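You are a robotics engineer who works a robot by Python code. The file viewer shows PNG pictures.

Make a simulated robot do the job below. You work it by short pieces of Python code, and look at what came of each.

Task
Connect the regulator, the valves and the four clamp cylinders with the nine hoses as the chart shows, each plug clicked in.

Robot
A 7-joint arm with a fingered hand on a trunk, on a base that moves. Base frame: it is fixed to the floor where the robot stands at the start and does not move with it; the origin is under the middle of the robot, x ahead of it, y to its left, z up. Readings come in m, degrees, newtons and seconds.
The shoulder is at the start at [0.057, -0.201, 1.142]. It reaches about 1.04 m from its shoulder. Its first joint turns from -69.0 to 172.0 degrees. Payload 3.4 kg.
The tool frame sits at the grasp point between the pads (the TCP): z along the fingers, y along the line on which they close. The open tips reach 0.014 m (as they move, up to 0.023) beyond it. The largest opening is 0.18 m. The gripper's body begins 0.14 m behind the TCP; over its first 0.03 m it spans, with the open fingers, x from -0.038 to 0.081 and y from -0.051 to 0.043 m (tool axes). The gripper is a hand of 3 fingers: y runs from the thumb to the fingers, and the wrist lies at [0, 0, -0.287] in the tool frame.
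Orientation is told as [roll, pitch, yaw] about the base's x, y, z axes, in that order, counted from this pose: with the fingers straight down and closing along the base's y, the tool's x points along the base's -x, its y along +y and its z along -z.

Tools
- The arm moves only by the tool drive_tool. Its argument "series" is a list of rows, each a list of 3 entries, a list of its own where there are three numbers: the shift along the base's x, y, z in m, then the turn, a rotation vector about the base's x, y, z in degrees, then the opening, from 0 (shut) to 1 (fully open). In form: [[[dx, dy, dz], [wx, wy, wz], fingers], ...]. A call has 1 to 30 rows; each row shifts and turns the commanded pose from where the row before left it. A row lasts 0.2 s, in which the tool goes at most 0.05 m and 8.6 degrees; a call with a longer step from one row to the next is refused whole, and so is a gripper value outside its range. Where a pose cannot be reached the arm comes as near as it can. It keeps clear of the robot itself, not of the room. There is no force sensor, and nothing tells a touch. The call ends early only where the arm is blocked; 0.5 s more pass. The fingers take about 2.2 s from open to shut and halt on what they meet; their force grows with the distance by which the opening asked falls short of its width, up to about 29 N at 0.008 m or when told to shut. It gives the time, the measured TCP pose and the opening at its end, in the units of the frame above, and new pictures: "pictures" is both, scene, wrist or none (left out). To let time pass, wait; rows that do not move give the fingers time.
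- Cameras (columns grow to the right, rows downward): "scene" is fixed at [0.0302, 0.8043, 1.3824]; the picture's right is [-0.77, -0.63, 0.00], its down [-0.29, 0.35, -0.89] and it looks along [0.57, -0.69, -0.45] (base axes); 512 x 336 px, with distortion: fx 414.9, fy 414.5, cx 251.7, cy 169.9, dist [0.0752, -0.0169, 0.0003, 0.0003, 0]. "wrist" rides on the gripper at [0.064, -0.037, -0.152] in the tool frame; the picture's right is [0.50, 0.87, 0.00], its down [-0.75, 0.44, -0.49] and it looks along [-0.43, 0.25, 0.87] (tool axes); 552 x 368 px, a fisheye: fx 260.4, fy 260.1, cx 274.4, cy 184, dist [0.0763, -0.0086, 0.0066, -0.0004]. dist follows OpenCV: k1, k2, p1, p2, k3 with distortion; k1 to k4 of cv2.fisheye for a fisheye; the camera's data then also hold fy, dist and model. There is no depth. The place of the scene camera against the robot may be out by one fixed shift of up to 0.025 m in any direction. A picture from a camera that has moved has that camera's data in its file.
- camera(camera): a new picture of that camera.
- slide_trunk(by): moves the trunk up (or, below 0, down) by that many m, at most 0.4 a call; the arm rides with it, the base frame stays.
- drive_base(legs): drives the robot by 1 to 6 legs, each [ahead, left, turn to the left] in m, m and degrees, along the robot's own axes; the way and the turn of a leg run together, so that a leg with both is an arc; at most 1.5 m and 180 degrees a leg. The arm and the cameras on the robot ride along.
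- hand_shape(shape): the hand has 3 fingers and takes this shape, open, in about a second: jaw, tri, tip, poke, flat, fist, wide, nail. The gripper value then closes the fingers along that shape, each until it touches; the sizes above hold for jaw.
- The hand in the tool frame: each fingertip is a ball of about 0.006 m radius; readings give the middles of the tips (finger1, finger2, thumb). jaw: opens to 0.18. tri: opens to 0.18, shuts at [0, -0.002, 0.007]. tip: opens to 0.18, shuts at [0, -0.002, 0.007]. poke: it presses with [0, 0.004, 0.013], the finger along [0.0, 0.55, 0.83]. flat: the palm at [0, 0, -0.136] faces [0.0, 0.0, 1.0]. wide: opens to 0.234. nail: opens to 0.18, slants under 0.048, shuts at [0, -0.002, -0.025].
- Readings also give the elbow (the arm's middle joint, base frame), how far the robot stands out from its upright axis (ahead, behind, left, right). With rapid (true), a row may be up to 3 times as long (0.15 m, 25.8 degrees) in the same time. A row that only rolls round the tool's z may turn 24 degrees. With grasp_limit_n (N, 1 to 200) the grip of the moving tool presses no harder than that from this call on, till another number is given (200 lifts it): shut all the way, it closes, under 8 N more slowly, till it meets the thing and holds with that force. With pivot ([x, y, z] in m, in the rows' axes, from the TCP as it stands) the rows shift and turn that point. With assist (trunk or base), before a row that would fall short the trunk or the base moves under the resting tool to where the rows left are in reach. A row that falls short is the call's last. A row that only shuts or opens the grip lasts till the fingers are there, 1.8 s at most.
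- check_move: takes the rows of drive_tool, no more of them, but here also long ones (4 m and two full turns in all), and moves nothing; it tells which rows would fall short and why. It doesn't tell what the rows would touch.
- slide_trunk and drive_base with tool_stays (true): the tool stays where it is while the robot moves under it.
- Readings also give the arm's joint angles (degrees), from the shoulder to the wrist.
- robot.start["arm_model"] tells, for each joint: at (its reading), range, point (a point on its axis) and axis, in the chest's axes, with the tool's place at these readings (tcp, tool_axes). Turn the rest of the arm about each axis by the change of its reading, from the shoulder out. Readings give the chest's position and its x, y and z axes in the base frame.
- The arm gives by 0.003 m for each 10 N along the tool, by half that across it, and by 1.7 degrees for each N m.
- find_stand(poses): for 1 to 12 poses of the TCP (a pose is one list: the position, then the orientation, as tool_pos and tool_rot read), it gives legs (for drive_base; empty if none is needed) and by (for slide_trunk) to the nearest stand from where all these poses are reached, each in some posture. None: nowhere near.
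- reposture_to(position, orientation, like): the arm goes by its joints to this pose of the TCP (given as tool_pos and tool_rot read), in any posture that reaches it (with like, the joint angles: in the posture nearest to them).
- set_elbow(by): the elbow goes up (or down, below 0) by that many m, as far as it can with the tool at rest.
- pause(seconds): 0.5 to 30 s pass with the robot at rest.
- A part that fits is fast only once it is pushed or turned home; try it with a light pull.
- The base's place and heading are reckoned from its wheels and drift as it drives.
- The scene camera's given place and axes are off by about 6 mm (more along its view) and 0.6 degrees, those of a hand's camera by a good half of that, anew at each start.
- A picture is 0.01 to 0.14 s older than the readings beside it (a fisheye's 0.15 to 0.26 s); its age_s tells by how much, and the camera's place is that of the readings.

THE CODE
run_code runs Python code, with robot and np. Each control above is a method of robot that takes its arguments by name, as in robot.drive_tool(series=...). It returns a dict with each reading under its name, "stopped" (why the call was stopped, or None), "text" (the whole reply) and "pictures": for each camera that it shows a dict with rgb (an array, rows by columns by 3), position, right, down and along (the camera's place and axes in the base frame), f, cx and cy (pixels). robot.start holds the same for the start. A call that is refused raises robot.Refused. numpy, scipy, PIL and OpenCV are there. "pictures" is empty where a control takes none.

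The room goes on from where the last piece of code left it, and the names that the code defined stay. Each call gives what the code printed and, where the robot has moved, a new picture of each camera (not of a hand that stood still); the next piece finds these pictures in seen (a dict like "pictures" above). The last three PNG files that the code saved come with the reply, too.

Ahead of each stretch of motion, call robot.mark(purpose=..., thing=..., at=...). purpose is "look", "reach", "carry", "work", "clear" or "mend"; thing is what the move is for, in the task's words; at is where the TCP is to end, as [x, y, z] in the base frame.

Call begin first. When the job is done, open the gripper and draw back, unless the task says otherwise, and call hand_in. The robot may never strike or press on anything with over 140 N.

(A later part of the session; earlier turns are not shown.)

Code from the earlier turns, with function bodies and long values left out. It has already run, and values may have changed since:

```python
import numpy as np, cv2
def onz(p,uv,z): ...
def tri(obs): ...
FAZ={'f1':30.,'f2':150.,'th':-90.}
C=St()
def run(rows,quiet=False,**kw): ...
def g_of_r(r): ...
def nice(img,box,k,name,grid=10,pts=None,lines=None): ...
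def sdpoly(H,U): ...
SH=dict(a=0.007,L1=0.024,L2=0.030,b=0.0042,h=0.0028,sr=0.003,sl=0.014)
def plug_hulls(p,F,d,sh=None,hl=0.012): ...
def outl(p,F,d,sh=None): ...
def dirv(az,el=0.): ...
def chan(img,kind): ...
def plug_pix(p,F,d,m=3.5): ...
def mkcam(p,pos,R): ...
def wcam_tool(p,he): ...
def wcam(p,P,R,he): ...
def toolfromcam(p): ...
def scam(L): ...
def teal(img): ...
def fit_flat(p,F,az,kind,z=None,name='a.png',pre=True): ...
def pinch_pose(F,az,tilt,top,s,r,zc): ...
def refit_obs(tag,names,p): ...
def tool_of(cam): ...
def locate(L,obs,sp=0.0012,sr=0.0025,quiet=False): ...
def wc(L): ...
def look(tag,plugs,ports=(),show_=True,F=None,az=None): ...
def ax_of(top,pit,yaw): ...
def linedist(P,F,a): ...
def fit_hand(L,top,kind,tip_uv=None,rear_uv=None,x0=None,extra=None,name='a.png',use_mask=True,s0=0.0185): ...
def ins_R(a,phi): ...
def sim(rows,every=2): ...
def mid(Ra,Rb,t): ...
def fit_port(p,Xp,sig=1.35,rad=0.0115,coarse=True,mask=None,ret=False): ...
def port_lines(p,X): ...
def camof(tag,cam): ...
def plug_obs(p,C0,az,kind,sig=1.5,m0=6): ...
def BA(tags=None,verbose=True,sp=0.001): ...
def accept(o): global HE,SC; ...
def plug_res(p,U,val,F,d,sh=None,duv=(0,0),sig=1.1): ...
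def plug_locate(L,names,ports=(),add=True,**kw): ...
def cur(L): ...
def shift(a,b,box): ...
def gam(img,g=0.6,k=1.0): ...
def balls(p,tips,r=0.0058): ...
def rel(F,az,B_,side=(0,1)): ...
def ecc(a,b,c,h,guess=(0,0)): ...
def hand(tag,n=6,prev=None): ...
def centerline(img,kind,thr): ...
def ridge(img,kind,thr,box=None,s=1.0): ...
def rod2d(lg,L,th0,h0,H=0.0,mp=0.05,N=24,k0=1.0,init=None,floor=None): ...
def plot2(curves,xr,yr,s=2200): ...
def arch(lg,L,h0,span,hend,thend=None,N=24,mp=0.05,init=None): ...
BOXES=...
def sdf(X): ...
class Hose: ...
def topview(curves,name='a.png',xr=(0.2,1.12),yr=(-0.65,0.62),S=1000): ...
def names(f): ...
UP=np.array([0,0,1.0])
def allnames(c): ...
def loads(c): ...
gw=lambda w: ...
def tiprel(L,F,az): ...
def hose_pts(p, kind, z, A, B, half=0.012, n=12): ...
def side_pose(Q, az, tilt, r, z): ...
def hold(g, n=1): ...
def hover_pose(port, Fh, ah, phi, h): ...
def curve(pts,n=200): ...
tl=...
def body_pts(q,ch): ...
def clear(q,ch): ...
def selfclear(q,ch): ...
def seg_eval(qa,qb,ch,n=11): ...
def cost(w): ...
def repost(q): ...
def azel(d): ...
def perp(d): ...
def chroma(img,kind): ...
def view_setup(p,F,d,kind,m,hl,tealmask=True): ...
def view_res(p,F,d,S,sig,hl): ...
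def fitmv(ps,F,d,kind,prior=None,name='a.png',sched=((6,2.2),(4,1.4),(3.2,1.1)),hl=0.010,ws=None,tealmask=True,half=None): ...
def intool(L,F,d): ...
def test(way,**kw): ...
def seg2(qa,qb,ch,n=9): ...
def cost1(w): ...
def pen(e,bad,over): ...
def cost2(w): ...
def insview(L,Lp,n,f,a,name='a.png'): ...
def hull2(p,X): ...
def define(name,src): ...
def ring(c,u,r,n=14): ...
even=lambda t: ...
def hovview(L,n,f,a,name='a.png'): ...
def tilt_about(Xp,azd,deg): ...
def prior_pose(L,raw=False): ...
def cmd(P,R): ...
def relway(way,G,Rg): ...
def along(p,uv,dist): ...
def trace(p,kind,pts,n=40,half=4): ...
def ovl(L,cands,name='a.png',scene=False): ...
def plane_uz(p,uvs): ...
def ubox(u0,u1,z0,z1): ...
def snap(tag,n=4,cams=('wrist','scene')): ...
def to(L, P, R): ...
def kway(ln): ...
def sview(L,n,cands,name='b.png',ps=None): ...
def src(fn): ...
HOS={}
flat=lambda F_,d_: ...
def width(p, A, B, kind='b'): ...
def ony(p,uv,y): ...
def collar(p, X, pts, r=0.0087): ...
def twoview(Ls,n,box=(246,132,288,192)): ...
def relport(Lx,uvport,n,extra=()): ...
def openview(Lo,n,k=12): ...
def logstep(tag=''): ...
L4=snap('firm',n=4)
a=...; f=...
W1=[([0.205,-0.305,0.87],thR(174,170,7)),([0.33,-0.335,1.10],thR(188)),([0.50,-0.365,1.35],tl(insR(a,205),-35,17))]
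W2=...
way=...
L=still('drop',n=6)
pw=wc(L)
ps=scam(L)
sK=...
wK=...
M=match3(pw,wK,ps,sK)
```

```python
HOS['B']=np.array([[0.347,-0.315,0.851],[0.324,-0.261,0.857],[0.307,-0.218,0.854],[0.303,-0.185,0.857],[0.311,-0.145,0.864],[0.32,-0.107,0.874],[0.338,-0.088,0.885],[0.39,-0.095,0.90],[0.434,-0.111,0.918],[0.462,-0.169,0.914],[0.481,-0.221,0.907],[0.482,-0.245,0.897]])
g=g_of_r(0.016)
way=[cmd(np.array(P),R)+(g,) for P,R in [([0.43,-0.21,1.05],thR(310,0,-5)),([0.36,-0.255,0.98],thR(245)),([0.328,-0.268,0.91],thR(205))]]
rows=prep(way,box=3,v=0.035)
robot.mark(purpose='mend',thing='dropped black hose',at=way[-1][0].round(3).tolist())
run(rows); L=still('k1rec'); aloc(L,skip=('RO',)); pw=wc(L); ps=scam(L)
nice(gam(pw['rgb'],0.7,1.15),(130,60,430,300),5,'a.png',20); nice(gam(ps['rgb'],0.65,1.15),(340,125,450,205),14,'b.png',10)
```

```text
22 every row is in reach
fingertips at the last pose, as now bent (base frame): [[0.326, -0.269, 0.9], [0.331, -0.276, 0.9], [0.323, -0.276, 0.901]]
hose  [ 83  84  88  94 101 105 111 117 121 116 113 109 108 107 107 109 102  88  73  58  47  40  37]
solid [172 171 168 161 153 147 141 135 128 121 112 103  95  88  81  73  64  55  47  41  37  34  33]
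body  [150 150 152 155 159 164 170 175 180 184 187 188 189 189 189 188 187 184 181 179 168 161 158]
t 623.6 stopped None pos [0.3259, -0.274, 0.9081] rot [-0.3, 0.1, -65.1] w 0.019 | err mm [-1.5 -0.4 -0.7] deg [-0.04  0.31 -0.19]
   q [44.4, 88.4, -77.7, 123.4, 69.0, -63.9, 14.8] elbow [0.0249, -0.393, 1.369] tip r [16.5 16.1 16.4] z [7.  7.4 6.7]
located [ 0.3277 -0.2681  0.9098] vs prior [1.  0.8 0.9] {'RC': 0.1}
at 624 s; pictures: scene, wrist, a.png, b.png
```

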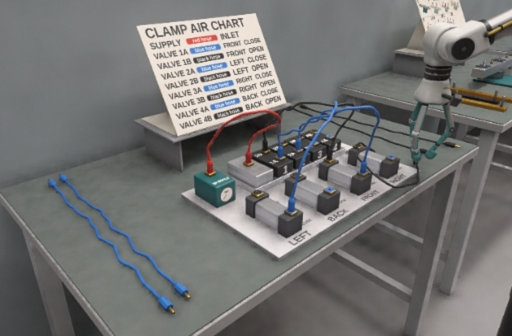

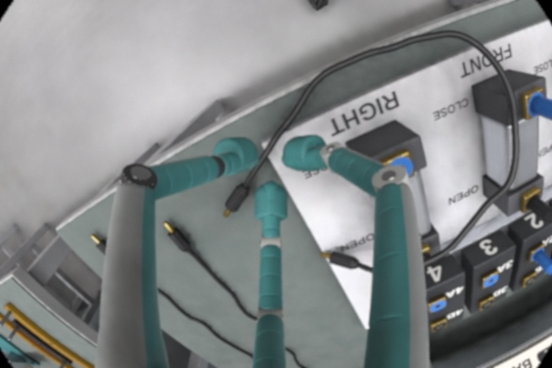

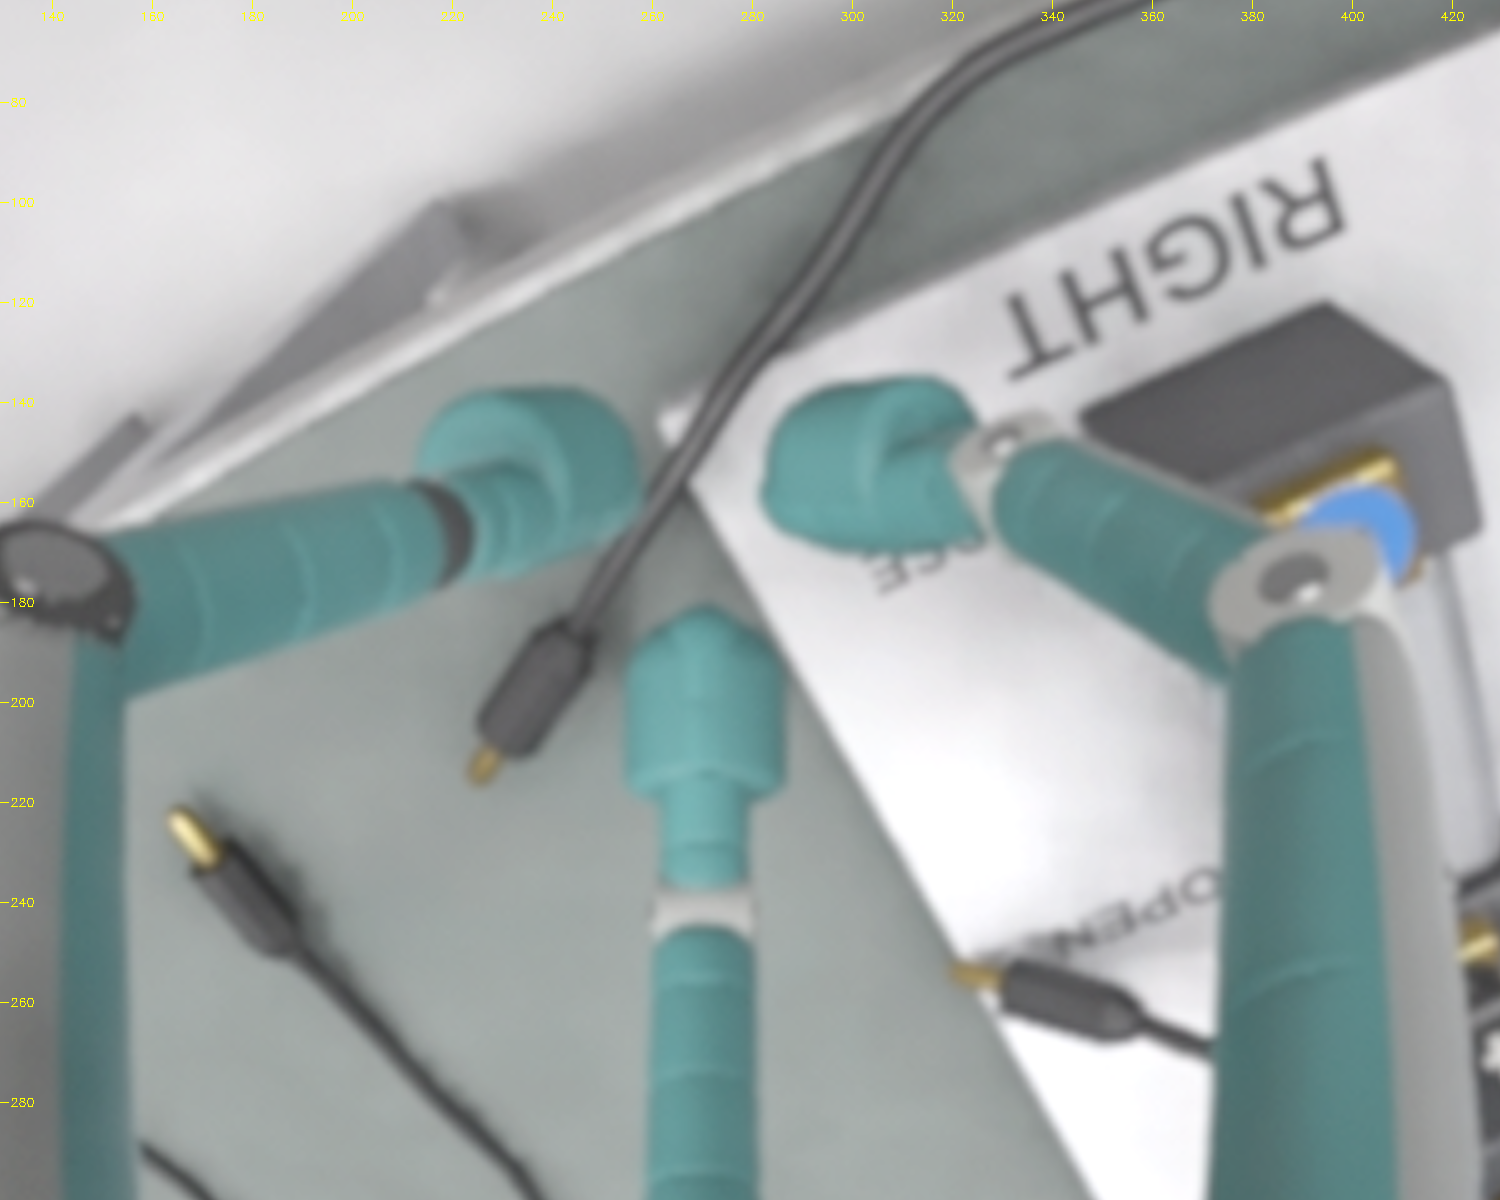

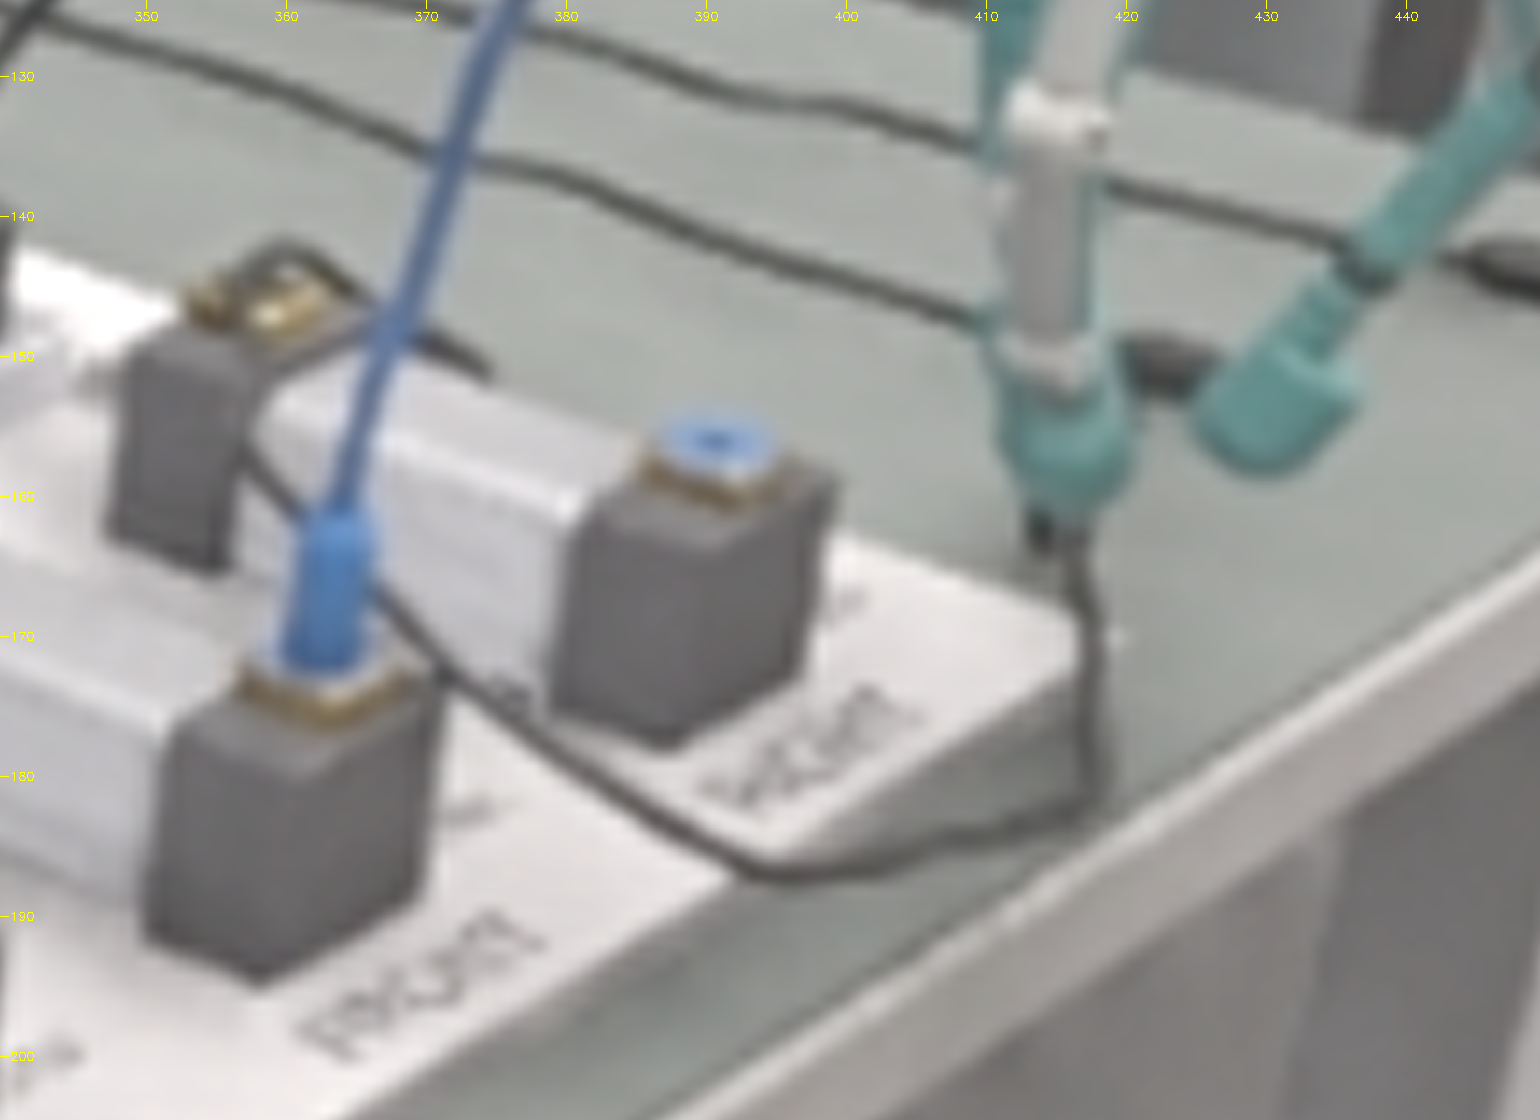

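```python
from PIL import Image
L=still('k1rec2'); pw=wc(L); ps=scam2(L)
print(cur(L), C.g, SH)
Image.fromarray(cv2.resize(gam(L['wrist']['rgb']) if False else np.clip(pw['rgb'],0,255).astype(np.uint8),None,fx=3,fy=3,interpolation=cv2.INTER_CUBIC)).save('w.png')
Image.fromarray(cv2.resize(np.clip(ps['rgb'],0,255).astype(np.uint8),None,fx=3,fy=3,interpolation=cv2.INTER_CUBIC)).save('s.png')
print(HOS['B'])
```

```text
cap shift [-1.12 -0.03] rms 0.26
(array([ 0.32667044, -0.26892676,  0.90891832]), array([[-0.41919767,  0.90786433, -0.007462  ],
       [ 0.90789125,  0.41920538, -0.00057363],
       [ 0.00260733, -0.00701515, -0.99997199]])) 0.11111111111111112 {'a': 0.0066, 'L1': 0.0228, 'L2': 0.0292, 'b': 0.004, 'h': np.float64(0.0027201718784417416), 'sr': 0.003, 'sl': 0.014}
[[ 0.347 -0.315  0.851]
 [ 0.324 -0.261  0.857]
 [ 0.307 -0.218  0.854]
 [ 0.303 -0.185  0.857]
 [ 0.311 -0.145  0.864]
 [ 0.32  -0.107  0.874]
 [ 0.338 -0.088  0.885]
 [ 0.39  -0.095  0.9  ]
 [ 0.434 -0.111  0.918]
 [ 0.462 -0.169  0.914]
 [ 0.481 -0.221  0.907]
 [ 0.482 -0.245  0.897]]
at 624 s; pictures: w.png, s.png
```

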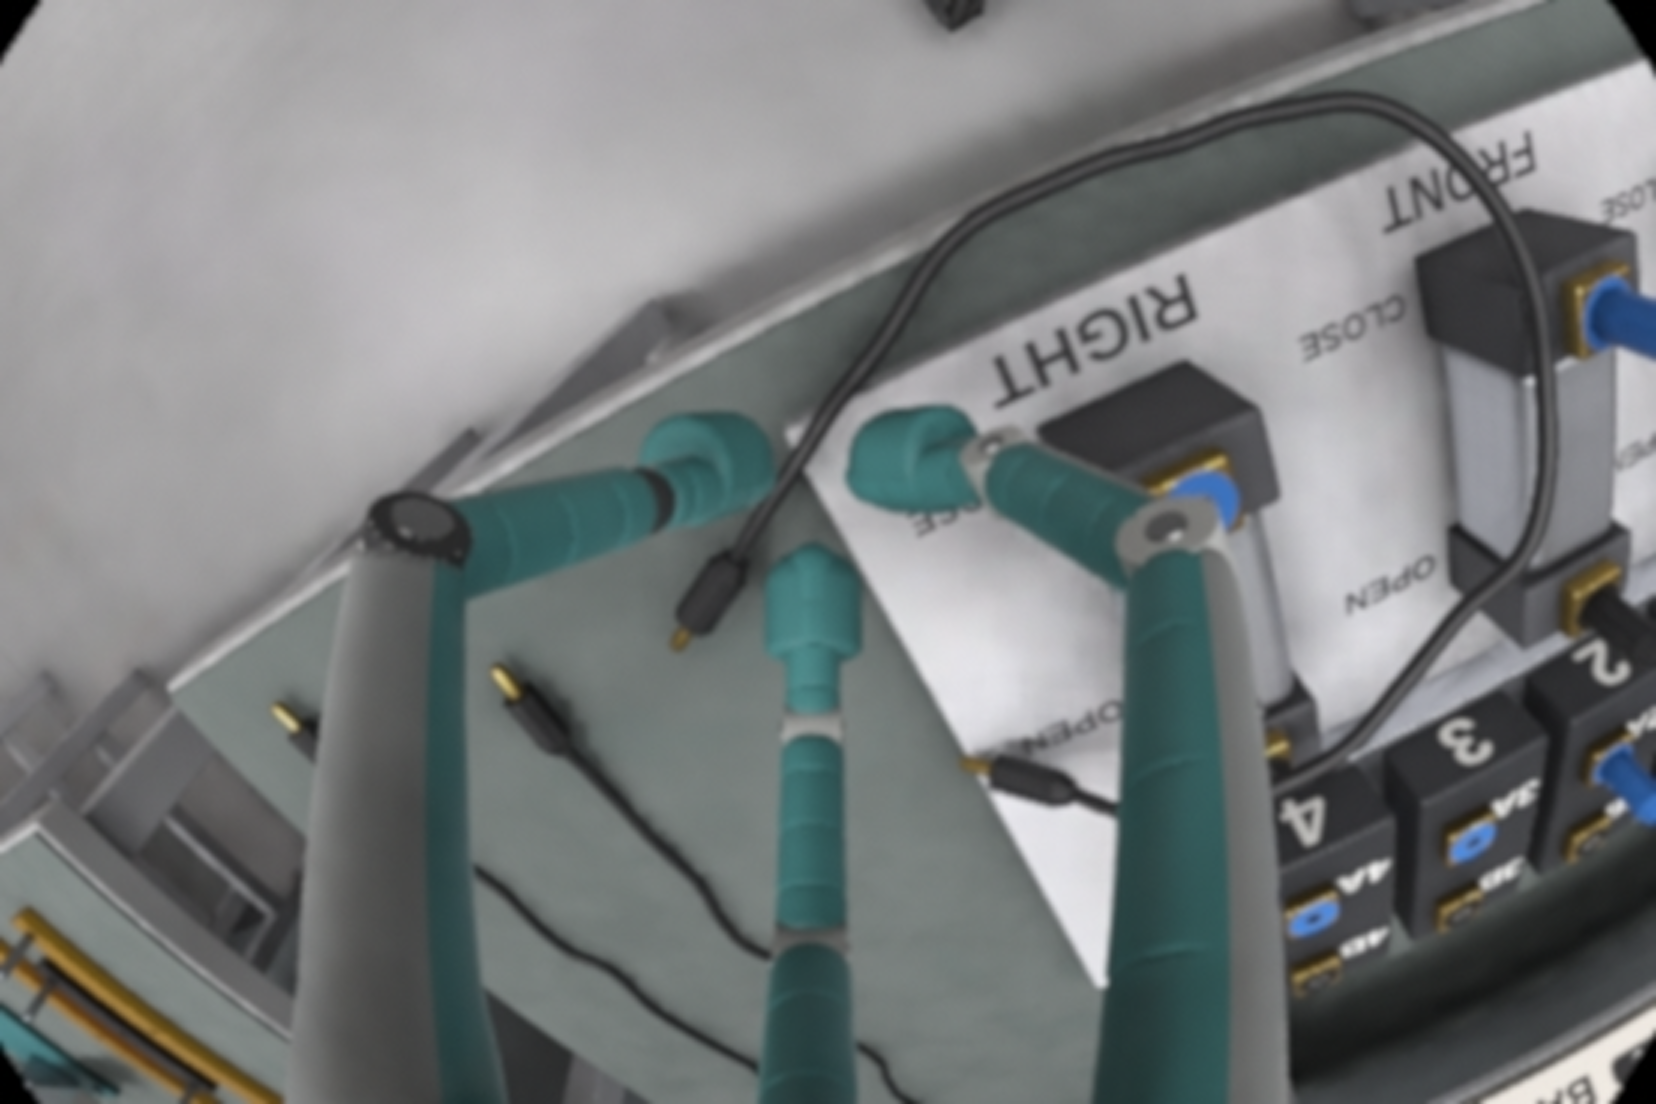

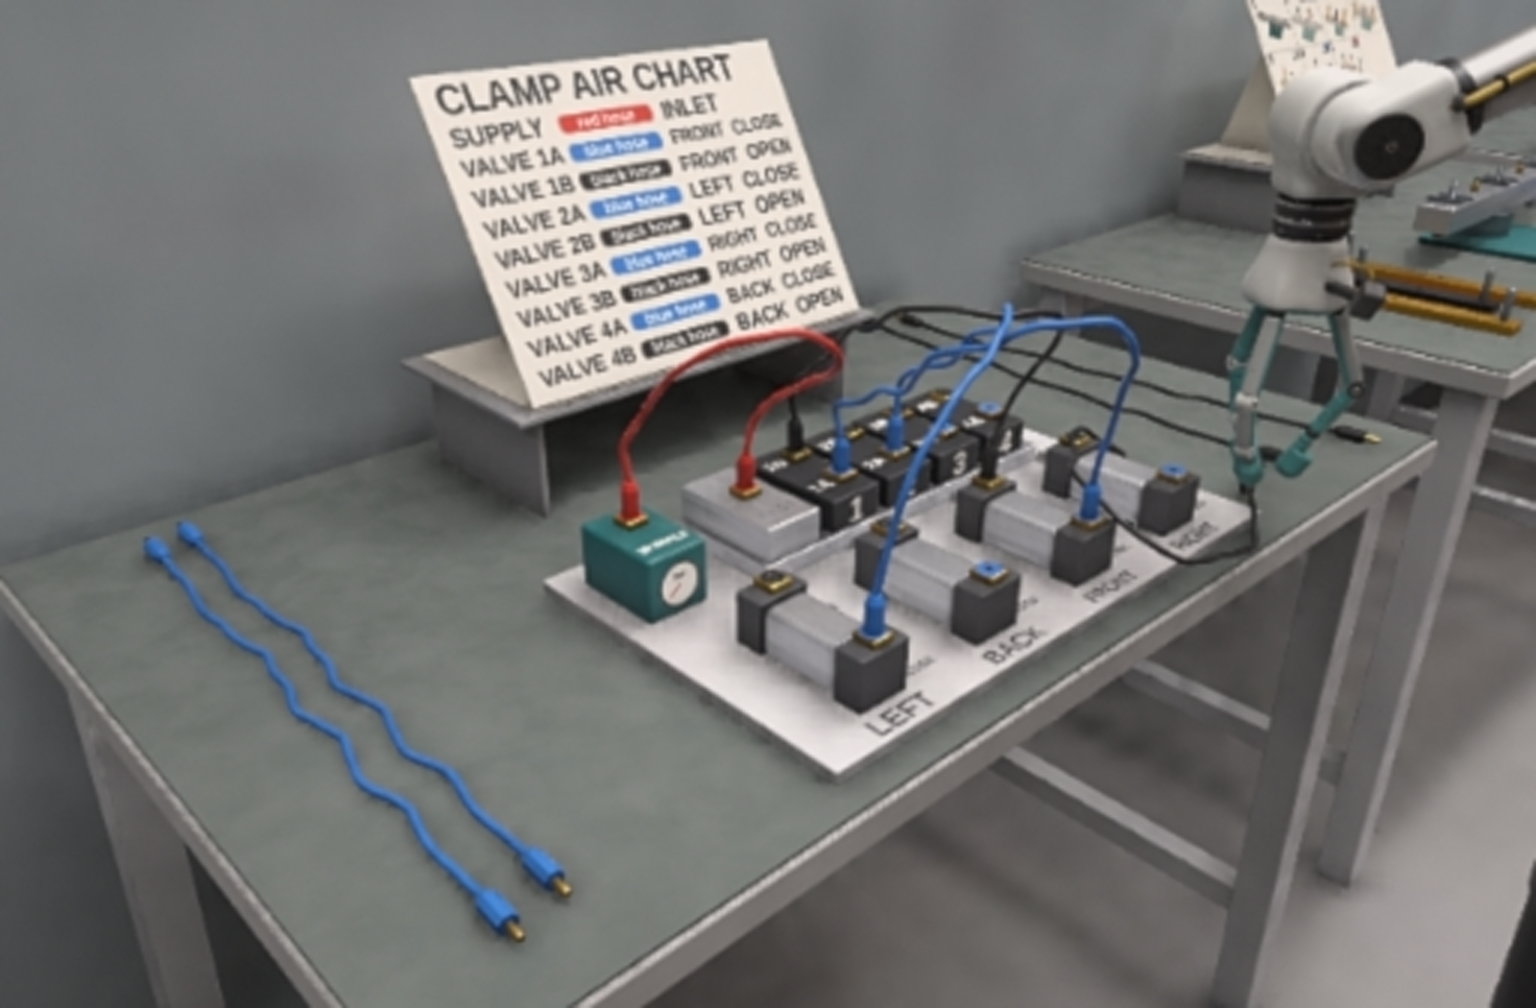

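```python
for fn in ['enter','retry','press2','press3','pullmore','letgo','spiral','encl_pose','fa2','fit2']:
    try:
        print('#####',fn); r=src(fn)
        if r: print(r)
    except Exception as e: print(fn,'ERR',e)
print(FAZ, g_of_r(0.016), g_of_r(0.006))
```

```text
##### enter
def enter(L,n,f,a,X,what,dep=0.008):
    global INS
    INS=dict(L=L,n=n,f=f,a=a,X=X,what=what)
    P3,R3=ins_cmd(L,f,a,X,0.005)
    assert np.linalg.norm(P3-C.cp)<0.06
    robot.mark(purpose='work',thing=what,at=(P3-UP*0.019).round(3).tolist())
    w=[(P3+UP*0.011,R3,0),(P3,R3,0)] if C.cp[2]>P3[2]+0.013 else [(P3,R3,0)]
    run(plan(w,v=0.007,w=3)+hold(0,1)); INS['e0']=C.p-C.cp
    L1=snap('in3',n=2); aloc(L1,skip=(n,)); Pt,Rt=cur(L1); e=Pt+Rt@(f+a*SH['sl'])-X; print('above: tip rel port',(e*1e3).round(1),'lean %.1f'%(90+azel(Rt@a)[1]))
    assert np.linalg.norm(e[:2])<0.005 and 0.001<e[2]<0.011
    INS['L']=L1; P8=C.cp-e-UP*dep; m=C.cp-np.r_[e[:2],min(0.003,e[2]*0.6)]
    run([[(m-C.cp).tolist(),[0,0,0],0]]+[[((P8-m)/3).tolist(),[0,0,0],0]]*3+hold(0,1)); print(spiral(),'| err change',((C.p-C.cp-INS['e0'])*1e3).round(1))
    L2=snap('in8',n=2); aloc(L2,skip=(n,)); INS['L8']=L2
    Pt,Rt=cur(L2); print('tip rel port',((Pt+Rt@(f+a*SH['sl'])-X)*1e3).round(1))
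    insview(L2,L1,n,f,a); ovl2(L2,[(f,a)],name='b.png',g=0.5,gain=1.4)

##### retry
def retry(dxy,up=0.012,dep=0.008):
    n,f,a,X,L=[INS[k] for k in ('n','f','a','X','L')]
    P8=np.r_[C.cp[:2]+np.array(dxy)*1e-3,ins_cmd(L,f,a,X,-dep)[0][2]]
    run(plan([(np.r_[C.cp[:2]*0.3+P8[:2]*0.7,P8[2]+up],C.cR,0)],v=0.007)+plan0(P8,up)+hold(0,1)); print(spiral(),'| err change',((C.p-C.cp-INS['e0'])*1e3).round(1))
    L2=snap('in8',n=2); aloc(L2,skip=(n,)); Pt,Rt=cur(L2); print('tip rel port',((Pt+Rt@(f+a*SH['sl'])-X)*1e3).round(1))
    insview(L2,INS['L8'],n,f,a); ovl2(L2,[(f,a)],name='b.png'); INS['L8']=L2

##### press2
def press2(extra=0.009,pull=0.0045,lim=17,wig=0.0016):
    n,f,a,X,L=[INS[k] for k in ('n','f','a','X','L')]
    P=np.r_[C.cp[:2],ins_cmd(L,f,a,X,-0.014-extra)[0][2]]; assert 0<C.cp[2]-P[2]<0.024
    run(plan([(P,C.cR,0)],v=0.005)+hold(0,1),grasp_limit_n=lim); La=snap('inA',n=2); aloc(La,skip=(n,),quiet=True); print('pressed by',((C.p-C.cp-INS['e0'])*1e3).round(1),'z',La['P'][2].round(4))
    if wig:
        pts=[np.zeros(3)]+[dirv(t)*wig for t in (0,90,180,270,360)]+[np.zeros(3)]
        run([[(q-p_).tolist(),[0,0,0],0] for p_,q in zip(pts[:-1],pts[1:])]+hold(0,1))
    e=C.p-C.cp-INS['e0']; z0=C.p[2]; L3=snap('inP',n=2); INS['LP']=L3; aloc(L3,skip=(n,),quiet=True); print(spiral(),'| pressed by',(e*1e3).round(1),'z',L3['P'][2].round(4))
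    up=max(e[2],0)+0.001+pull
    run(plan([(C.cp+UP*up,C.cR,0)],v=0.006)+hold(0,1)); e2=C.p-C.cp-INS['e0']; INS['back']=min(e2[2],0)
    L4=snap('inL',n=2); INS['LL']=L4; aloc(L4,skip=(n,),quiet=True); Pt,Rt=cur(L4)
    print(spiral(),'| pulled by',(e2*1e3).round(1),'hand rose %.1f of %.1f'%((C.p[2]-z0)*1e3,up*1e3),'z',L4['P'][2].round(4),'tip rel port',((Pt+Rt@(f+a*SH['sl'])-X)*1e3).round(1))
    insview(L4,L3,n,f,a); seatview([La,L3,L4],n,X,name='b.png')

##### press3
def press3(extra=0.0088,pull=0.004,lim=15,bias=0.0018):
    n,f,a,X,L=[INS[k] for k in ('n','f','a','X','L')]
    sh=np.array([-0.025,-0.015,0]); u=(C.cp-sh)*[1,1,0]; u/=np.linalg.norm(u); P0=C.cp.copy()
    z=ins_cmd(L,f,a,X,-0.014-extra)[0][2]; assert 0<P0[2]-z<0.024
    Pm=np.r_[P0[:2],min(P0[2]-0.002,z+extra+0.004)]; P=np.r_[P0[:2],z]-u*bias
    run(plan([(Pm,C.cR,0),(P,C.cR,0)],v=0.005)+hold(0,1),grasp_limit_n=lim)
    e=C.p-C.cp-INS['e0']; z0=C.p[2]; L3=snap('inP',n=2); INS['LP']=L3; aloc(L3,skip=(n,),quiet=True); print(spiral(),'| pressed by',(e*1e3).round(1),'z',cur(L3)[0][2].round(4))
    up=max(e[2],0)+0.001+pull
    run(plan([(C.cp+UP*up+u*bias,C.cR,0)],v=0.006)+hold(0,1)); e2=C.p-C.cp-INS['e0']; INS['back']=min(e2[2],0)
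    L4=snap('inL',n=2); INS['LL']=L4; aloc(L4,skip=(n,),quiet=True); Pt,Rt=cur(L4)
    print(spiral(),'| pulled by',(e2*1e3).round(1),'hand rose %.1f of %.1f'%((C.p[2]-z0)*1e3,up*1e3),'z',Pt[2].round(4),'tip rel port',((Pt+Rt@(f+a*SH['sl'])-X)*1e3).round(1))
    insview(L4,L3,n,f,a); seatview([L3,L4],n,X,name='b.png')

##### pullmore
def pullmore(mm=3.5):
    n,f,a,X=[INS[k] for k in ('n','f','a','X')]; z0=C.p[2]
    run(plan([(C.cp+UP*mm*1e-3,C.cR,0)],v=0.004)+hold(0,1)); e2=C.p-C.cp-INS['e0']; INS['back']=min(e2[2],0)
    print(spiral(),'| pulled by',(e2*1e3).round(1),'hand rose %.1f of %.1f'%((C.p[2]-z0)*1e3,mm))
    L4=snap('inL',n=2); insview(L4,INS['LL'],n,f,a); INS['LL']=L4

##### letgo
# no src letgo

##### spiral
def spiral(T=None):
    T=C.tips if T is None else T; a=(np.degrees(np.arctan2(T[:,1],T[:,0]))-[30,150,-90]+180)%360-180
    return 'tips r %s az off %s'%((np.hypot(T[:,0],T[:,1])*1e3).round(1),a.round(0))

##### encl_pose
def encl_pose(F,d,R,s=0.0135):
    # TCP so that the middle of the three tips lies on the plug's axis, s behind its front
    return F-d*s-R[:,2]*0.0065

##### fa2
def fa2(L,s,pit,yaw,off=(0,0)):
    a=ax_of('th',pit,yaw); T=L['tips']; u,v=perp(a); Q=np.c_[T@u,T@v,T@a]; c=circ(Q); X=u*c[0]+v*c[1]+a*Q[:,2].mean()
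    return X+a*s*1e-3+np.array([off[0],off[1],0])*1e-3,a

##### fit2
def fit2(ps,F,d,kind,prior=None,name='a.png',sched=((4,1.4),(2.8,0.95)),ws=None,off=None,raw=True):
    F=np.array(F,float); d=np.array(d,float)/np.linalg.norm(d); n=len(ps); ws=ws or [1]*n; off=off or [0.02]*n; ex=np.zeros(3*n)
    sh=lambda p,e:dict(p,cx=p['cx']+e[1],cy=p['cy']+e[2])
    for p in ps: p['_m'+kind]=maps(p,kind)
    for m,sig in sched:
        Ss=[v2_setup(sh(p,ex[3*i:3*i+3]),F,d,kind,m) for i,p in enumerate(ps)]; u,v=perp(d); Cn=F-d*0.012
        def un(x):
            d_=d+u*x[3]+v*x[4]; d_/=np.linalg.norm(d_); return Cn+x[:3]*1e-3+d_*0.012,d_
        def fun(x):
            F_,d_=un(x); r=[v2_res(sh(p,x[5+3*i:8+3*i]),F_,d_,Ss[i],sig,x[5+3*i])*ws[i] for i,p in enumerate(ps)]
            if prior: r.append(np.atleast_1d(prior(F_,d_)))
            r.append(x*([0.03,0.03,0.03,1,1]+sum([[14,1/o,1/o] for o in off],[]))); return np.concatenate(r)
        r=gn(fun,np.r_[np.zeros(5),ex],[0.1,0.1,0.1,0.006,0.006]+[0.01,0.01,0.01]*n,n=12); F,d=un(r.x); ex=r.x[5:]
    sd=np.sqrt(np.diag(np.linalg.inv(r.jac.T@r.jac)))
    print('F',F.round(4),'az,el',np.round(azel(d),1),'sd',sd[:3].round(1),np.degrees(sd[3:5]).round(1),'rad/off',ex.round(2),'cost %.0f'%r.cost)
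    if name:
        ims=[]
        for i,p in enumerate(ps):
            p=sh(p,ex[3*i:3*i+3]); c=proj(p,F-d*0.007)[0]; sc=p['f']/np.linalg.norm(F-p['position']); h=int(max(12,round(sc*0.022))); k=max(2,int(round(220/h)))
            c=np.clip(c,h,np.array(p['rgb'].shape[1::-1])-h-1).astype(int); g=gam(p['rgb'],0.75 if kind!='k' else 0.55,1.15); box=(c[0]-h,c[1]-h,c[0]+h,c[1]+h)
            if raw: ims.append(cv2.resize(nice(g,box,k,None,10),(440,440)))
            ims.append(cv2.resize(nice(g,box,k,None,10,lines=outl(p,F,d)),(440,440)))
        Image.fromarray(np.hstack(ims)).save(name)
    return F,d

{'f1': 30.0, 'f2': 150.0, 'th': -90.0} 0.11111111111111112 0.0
at 624 s; pictures: none, as the robot has not moved
```

```python
print(C.tips, spiral())
aloc(L); pw=wc(L); Pt,Rt=cur(L)
Fa=onz(pw,[229.5,208.5],0.8516)[0]; Ra=onz(pw,[246,185],0.8525)[0]; print(Fa,Ra,np.linalg.norm(Fa-Ra),azel(Fa-Ra))
FA,dA=fit2([pw],Fa,Fa-Ra,'k',prior=lambda F_,d_:np.array([(F_[2]-0.8514)/0.0008,(d_[2]+0.03)/0.05]))
print('rear',FA-dA*SH['L2'])
for uv,z in (((262,142.5),0.853),((266.5,153),0.856),((283,131),0.856),((256,168),0.854),((366,328),0.853),((400,93),0.853)): print(uv,onz(pw,uv,z)[0].round(4))
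Image.fromarray(nice(gam(pw['rgb'],0.7,1.2),(205,100,325,225),9,None,10)).save('b.png')
print(fclear(np.array([0.36,-0.35,0.8548]),thR(205),0.016), fclear(np.array([0.36,-0.35,0.8548]),thR(205),0.011))
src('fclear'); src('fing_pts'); print(BOXES)
```

```text
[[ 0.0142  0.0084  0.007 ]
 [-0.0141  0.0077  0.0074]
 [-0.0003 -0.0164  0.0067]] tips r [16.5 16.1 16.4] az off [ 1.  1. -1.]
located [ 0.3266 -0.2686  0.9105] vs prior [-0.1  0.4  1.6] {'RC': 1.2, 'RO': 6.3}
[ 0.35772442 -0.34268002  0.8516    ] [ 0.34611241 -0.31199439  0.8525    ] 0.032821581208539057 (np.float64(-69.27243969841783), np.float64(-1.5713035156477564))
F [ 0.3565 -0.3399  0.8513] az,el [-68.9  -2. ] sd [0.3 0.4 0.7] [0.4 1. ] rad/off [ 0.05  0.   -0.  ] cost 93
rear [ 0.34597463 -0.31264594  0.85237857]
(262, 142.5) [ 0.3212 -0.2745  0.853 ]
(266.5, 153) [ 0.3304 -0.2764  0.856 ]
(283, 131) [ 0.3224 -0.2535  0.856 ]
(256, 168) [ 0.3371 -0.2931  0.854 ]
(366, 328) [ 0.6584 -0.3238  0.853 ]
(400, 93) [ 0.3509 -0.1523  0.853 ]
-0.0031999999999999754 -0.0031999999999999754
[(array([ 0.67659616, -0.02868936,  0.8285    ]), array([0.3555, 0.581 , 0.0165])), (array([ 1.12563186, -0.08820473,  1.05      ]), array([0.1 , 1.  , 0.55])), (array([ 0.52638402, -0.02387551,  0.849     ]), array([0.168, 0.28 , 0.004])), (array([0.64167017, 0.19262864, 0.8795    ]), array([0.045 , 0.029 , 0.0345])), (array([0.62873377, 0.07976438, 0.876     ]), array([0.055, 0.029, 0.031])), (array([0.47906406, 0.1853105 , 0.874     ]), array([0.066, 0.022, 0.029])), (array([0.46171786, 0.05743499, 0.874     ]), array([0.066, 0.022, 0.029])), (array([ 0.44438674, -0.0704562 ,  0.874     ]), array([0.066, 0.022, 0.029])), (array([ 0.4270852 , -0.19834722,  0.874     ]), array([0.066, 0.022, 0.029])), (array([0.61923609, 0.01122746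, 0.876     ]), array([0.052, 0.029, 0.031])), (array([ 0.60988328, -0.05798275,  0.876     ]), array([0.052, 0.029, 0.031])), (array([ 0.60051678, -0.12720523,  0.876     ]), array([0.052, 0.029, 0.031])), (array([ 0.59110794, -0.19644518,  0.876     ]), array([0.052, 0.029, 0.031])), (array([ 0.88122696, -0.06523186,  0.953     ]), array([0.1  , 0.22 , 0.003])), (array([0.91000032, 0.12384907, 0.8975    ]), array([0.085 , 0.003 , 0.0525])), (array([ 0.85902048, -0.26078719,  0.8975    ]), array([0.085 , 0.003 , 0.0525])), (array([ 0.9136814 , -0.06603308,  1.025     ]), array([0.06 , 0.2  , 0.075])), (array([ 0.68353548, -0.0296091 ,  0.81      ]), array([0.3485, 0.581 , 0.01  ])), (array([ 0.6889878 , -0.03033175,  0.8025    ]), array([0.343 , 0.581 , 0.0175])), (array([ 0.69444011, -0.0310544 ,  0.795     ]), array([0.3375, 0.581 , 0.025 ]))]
at 624 s; pictures: a.png, b.png
```

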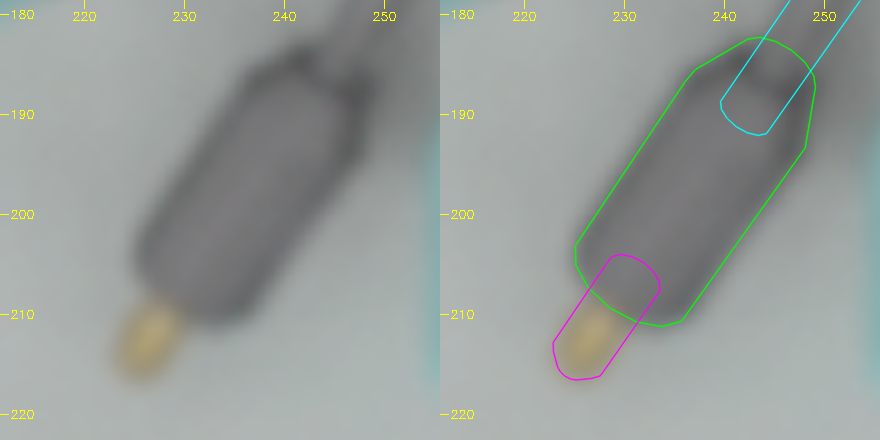

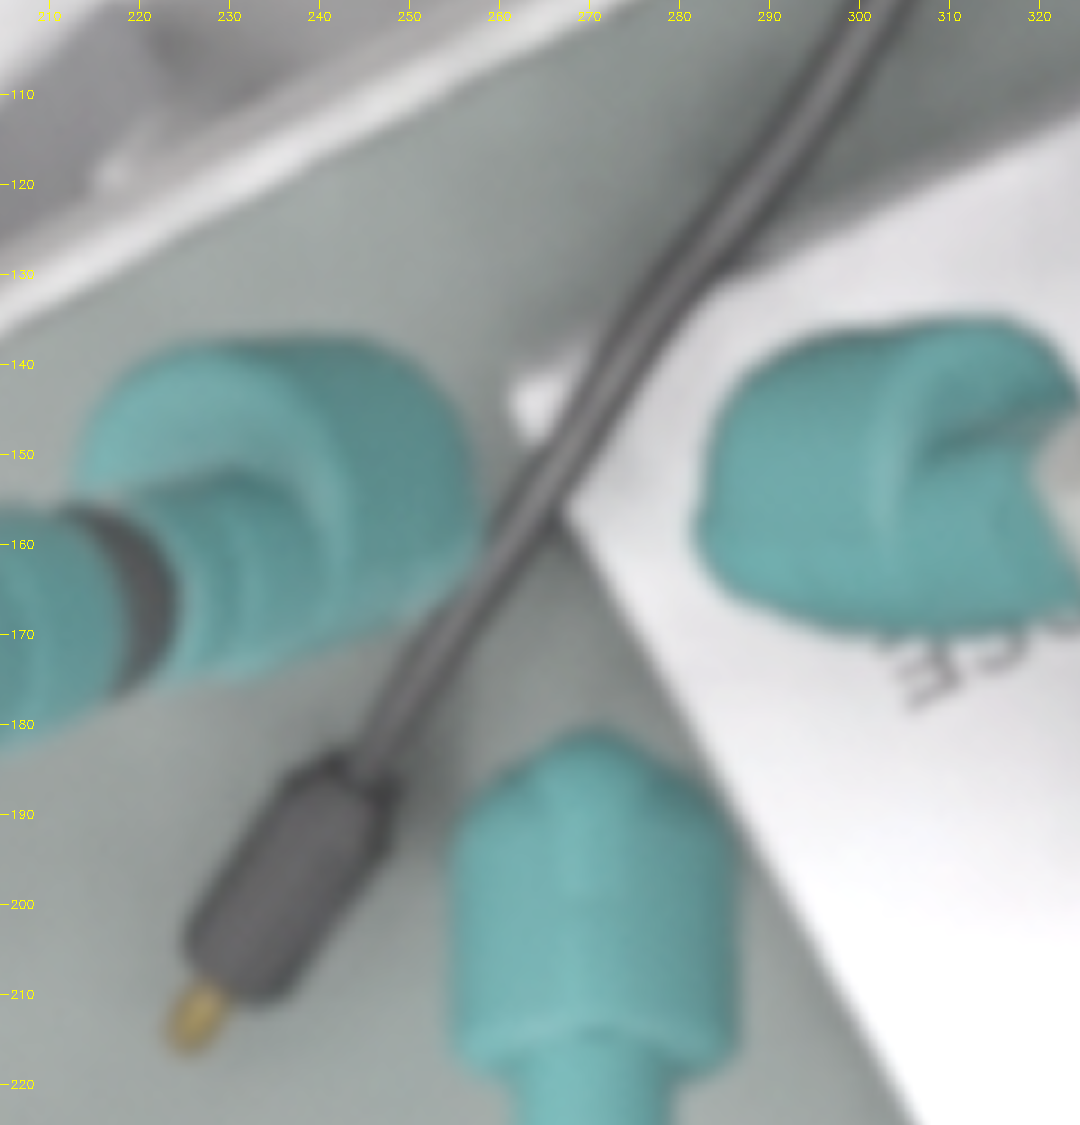

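```python
aloc(L,skip=('RO',)); print(cur(L)[0]); L.pop('P',None); L.pop('Rt',None); pw=wc(L)
FA,dA=fit2([pw],FA,dA,'k',prior=lambda F_,d_:np.array([(F_[2]-0.8514)/0.0008,(d_[2]+0.03)/0.05]),name=None)
print('rear',FA-dA*SH['L2'])
for uv,z in (((261,142.5),0.853),((267.5,157),0.853),((305,223),0.853),((265,154),0.856),((282,129),0.856),((255,168),0.854),((250,176),0.853)): print(uv,onz(pw,uv,z)[0].round(4))
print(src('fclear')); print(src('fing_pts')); print(C.r['text'][-900:])
```

```text
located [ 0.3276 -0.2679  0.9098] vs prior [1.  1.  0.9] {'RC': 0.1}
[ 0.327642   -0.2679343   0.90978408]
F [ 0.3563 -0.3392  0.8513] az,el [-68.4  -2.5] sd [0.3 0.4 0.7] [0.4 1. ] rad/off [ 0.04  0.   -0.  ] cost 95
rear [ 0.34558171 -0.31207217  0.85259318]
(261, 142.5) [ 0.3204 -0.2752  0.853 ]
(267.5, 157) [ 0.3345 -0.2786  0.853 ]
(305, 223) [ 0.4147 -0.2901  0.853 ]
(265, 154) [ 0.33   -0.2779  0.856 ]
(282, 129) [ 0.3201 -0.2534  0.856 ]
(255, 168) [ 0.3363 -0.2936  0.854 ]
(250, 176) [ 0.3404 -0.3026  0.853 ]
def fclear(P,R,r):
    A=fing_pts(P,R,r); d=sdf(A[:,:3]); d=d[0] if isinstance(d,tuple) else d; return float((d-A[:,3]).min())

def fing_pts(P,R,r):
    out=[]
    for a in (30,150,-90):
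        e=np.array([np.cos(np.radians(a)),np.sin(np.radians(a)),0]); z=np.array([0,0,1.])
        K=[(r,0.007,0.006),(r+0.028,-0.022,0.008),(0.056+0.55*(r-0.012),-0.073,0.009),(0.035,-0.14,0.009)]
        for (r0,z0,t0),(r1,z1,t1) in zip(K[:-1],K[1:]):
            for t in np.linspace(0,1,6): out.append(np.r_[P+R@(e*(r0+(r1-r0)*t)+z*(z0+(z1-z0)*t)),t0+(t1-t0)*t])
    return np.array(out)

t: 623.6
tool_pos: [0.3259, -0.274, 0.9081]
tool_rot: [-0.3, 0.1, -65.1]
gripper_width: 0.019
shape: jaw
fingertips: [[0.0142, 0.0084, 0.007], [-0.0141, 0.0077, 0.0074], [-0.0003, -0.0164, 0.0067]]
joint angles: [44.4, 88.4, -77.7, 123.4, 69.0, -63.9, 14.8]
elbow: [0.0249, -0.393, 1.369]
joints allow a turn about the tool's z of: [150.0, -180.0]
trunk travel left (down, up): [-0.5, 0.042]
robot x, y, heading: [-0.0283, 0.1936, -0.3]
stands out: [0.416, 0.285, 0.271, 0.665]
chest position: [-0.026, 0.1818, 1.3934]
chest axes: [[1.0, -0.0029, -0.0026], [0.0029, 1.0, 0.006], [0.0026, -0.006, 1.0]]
at 624 s; pictures: none, as the robot has not moved
```

```python
Hp=np.array([0.3378,-0.2966,0.859]); Pp=Hp-dirv(23)*0.0025; Rp=thR(263)
way=[to(L,Pp+UP*0.03,Rp)+(g_of_r(0.0175),),to(L,Pp,Rp)+(g_of_r(0.017),)]
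rows=plan2(way,box=2,v=0.016,w=8.4)
print(len(rows),ok(rows)[1][:100]); print(np.array(pathclear(rows,allh())).T)
# the path after the pinch
WA=[((0.338,-0.29,0.91),thR(263)),((0.37,-0.23,1.10),thR(263)),((0.42,-0.23,1.28),thR(263,-28,8)),((0.52,-0.31,1.385),thR(263,-28,22)),((0.745,-0.39,1.40),thR(263,-28,40))]
WB=[((0.62,-0.37,1.265),thR(240,-28,26)),((0.45,-0.348,1.085),thR(205,-28,10)),((0.29,-0.326,0.91),thR(170)),((0.25,-0.321,0.865),thR(165)),((0.218,-0.317,0.835),thR(165))]
wy=way+[cmd(np.array(P),R)+(0,) for P,R in WA+WB]
print(robot.check_move(series=longrows(wy))['text'][:600])
```

```text
11 every row is in reach
fingertips at the last pose, as now bent (base frame): [[0.321, -0.293, 0.85],
[[37 36 34 31 28 26 23 22 18  8  1  1]
 [33 33 36 38 36 33 30 27 22 11  2  1]]
every row is in reach
fingertips at the last pose, as now bent (base frame): [[0.227, -0.312, 0.825], [0.22, -0.339, 0.825], [0.2, -0.32, 0.825]]
at 624 s; pictures: scene, wrist
```

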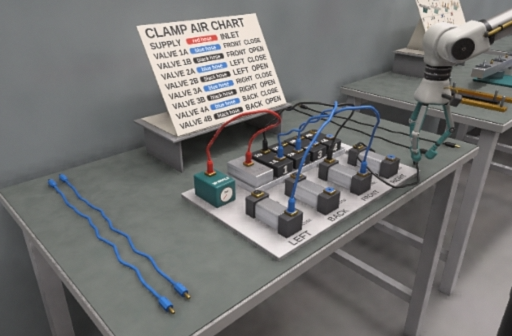

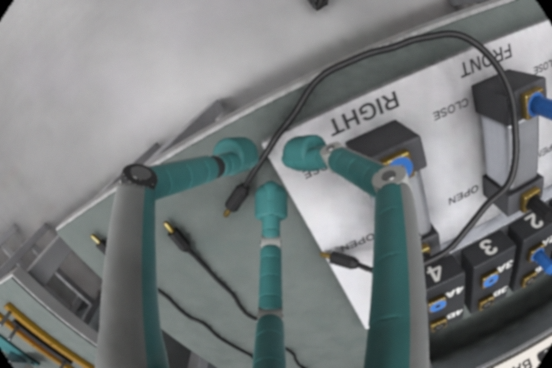

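```python
robot.mark(purpose='mend',thing='dropped black hose',at=way[-1][0].round(3).tolist())
run(rows+hold(g_of_r(0.017),1))
L1=snap('pin0',n=2,cams=('wrist',))
run(hold(gw(0.003),4),grasp_limit_n=5); print(spiral(),((C.p-C.cp)*1e3).round(1))
L2=snap('pin1',n=2,cams=('wrist',))
Image.fromarray(np.hstack([nice(gam(wc(x)['rgb'],0.7,1.2),(215,100,325,225),7,None,10) for x in (L1,L2)])).save('b.png')
```

```text
t 626.2 stopped None pos [0.334, -0.3049, 0.8564] rot [0.3, 0.1, -7.1] w 0.0217 | err mm [-2.3 -2.7 -2.5] deg [-0.07  0.26 -0.4 ]
   q [40.3, 84.9, -78.4, 114.4, 68.0, -57.8, -47.6] elbow [0.0361, -0.3884, 1.348] tip r [17.3 18.1 17.3] z [7.4 6.9 6.8]
t 627.7 stopped None pos [0.3341, -0.3049, 0.8566] rot [0.3, 0.0, -7.1] w 0.0 | err mm [-2.2 -2.7 -2.3] deg [-0.08  0.16 -0.4 ]
   q [40.2, 84.9, -78.4, 114.5, 67.9, -57.8, -47.5] elbow [0.0361, -0.3884, 1.348] tip r [5.9 9.5 7. ] z [8.3 8.  8.4]
tips r [5.9 9.5 7. ] az off [-8. -3.  0.] [-2.2 -2.7 -2.3]
at 628 s; pictures: scene, wrist, b.png
```

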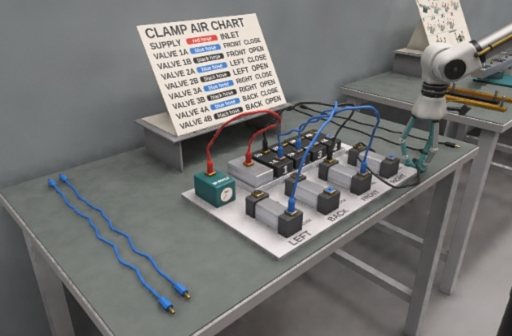

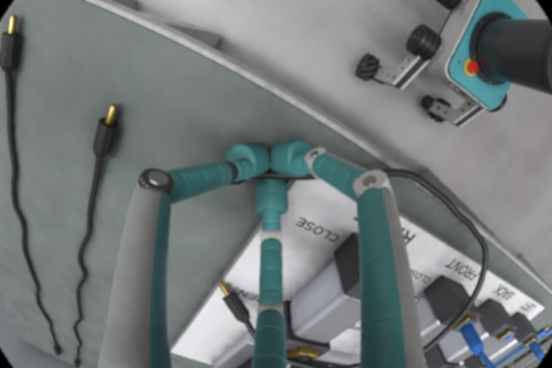

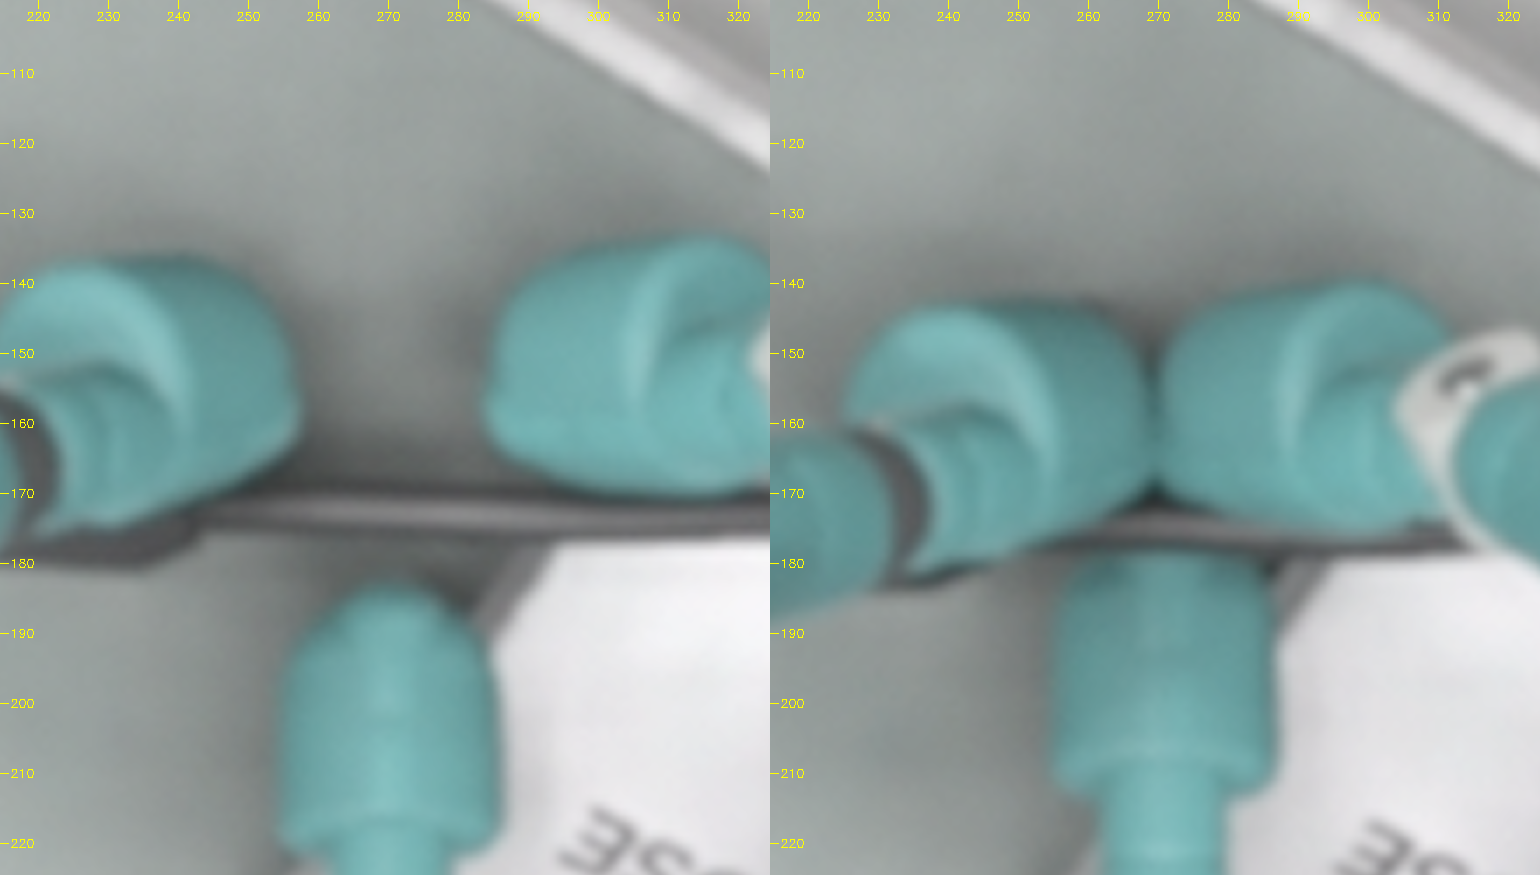

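```python
gp=gw(0.003)
wayA=[cmd(np.array(P),R)+(gp,) for P,R in WA]
rows=plan2(wayA[:3],box=4,v=0.04,w=8.4); X=allh(('B',)); print(len(rows),np.array(pathclear(rows,X)).T,np.array(bodyclear(rows,X)))
robot.mark(purpose='mend',thing='dropped black hose',at=wayA[2][0].round(3).tolist())
run(rows); print(spiral())
L3=snap('lift',n=2)
Image.fromarray(cv2.resize(np.clip(wc(L3)['rgb'],0,255).astype(np.uint8),None,fx=3,fy=3,interpolation=cv2.INTER_CUBIC)).save('w.png')
Image.fromarray(nice(gam(scam(L3)['rgb'],0.8,1.1),(280,0,512,200),6,None,20)).save('s.png')
```

```text
15 [[200 200 199 195 191 186 182 179 184 196 212 234 252 266 275 278]
 [  2   6  15  38  65  79 105 138 173 211 249 287 320 344 358 363]] [193 193 194 193 195 200 207 216 231 250 272 299 323 342 353 357]
t 631.1 stopped None pos [0.4192, -0.2369, 1.2792] rot [-3.2, -7.1, -6.9] w 0.0 | err mm [-0.2 -1.5  0.4] deg [-0.27  0.4  -0.21]
   q [73.5, 75.5, -43.5, 123.1, 95.3, -116.1, -37.6] elbow [0.1105, -0.3749, 1.3857] tip r [5.9 9.5 6.1] z [8.3 8.  8.6]
tips r [5.9 9.5 6.1] az off [-8. -3. -6.]
at 632 s; pictures: scene, wrist, w.png, s.png
```

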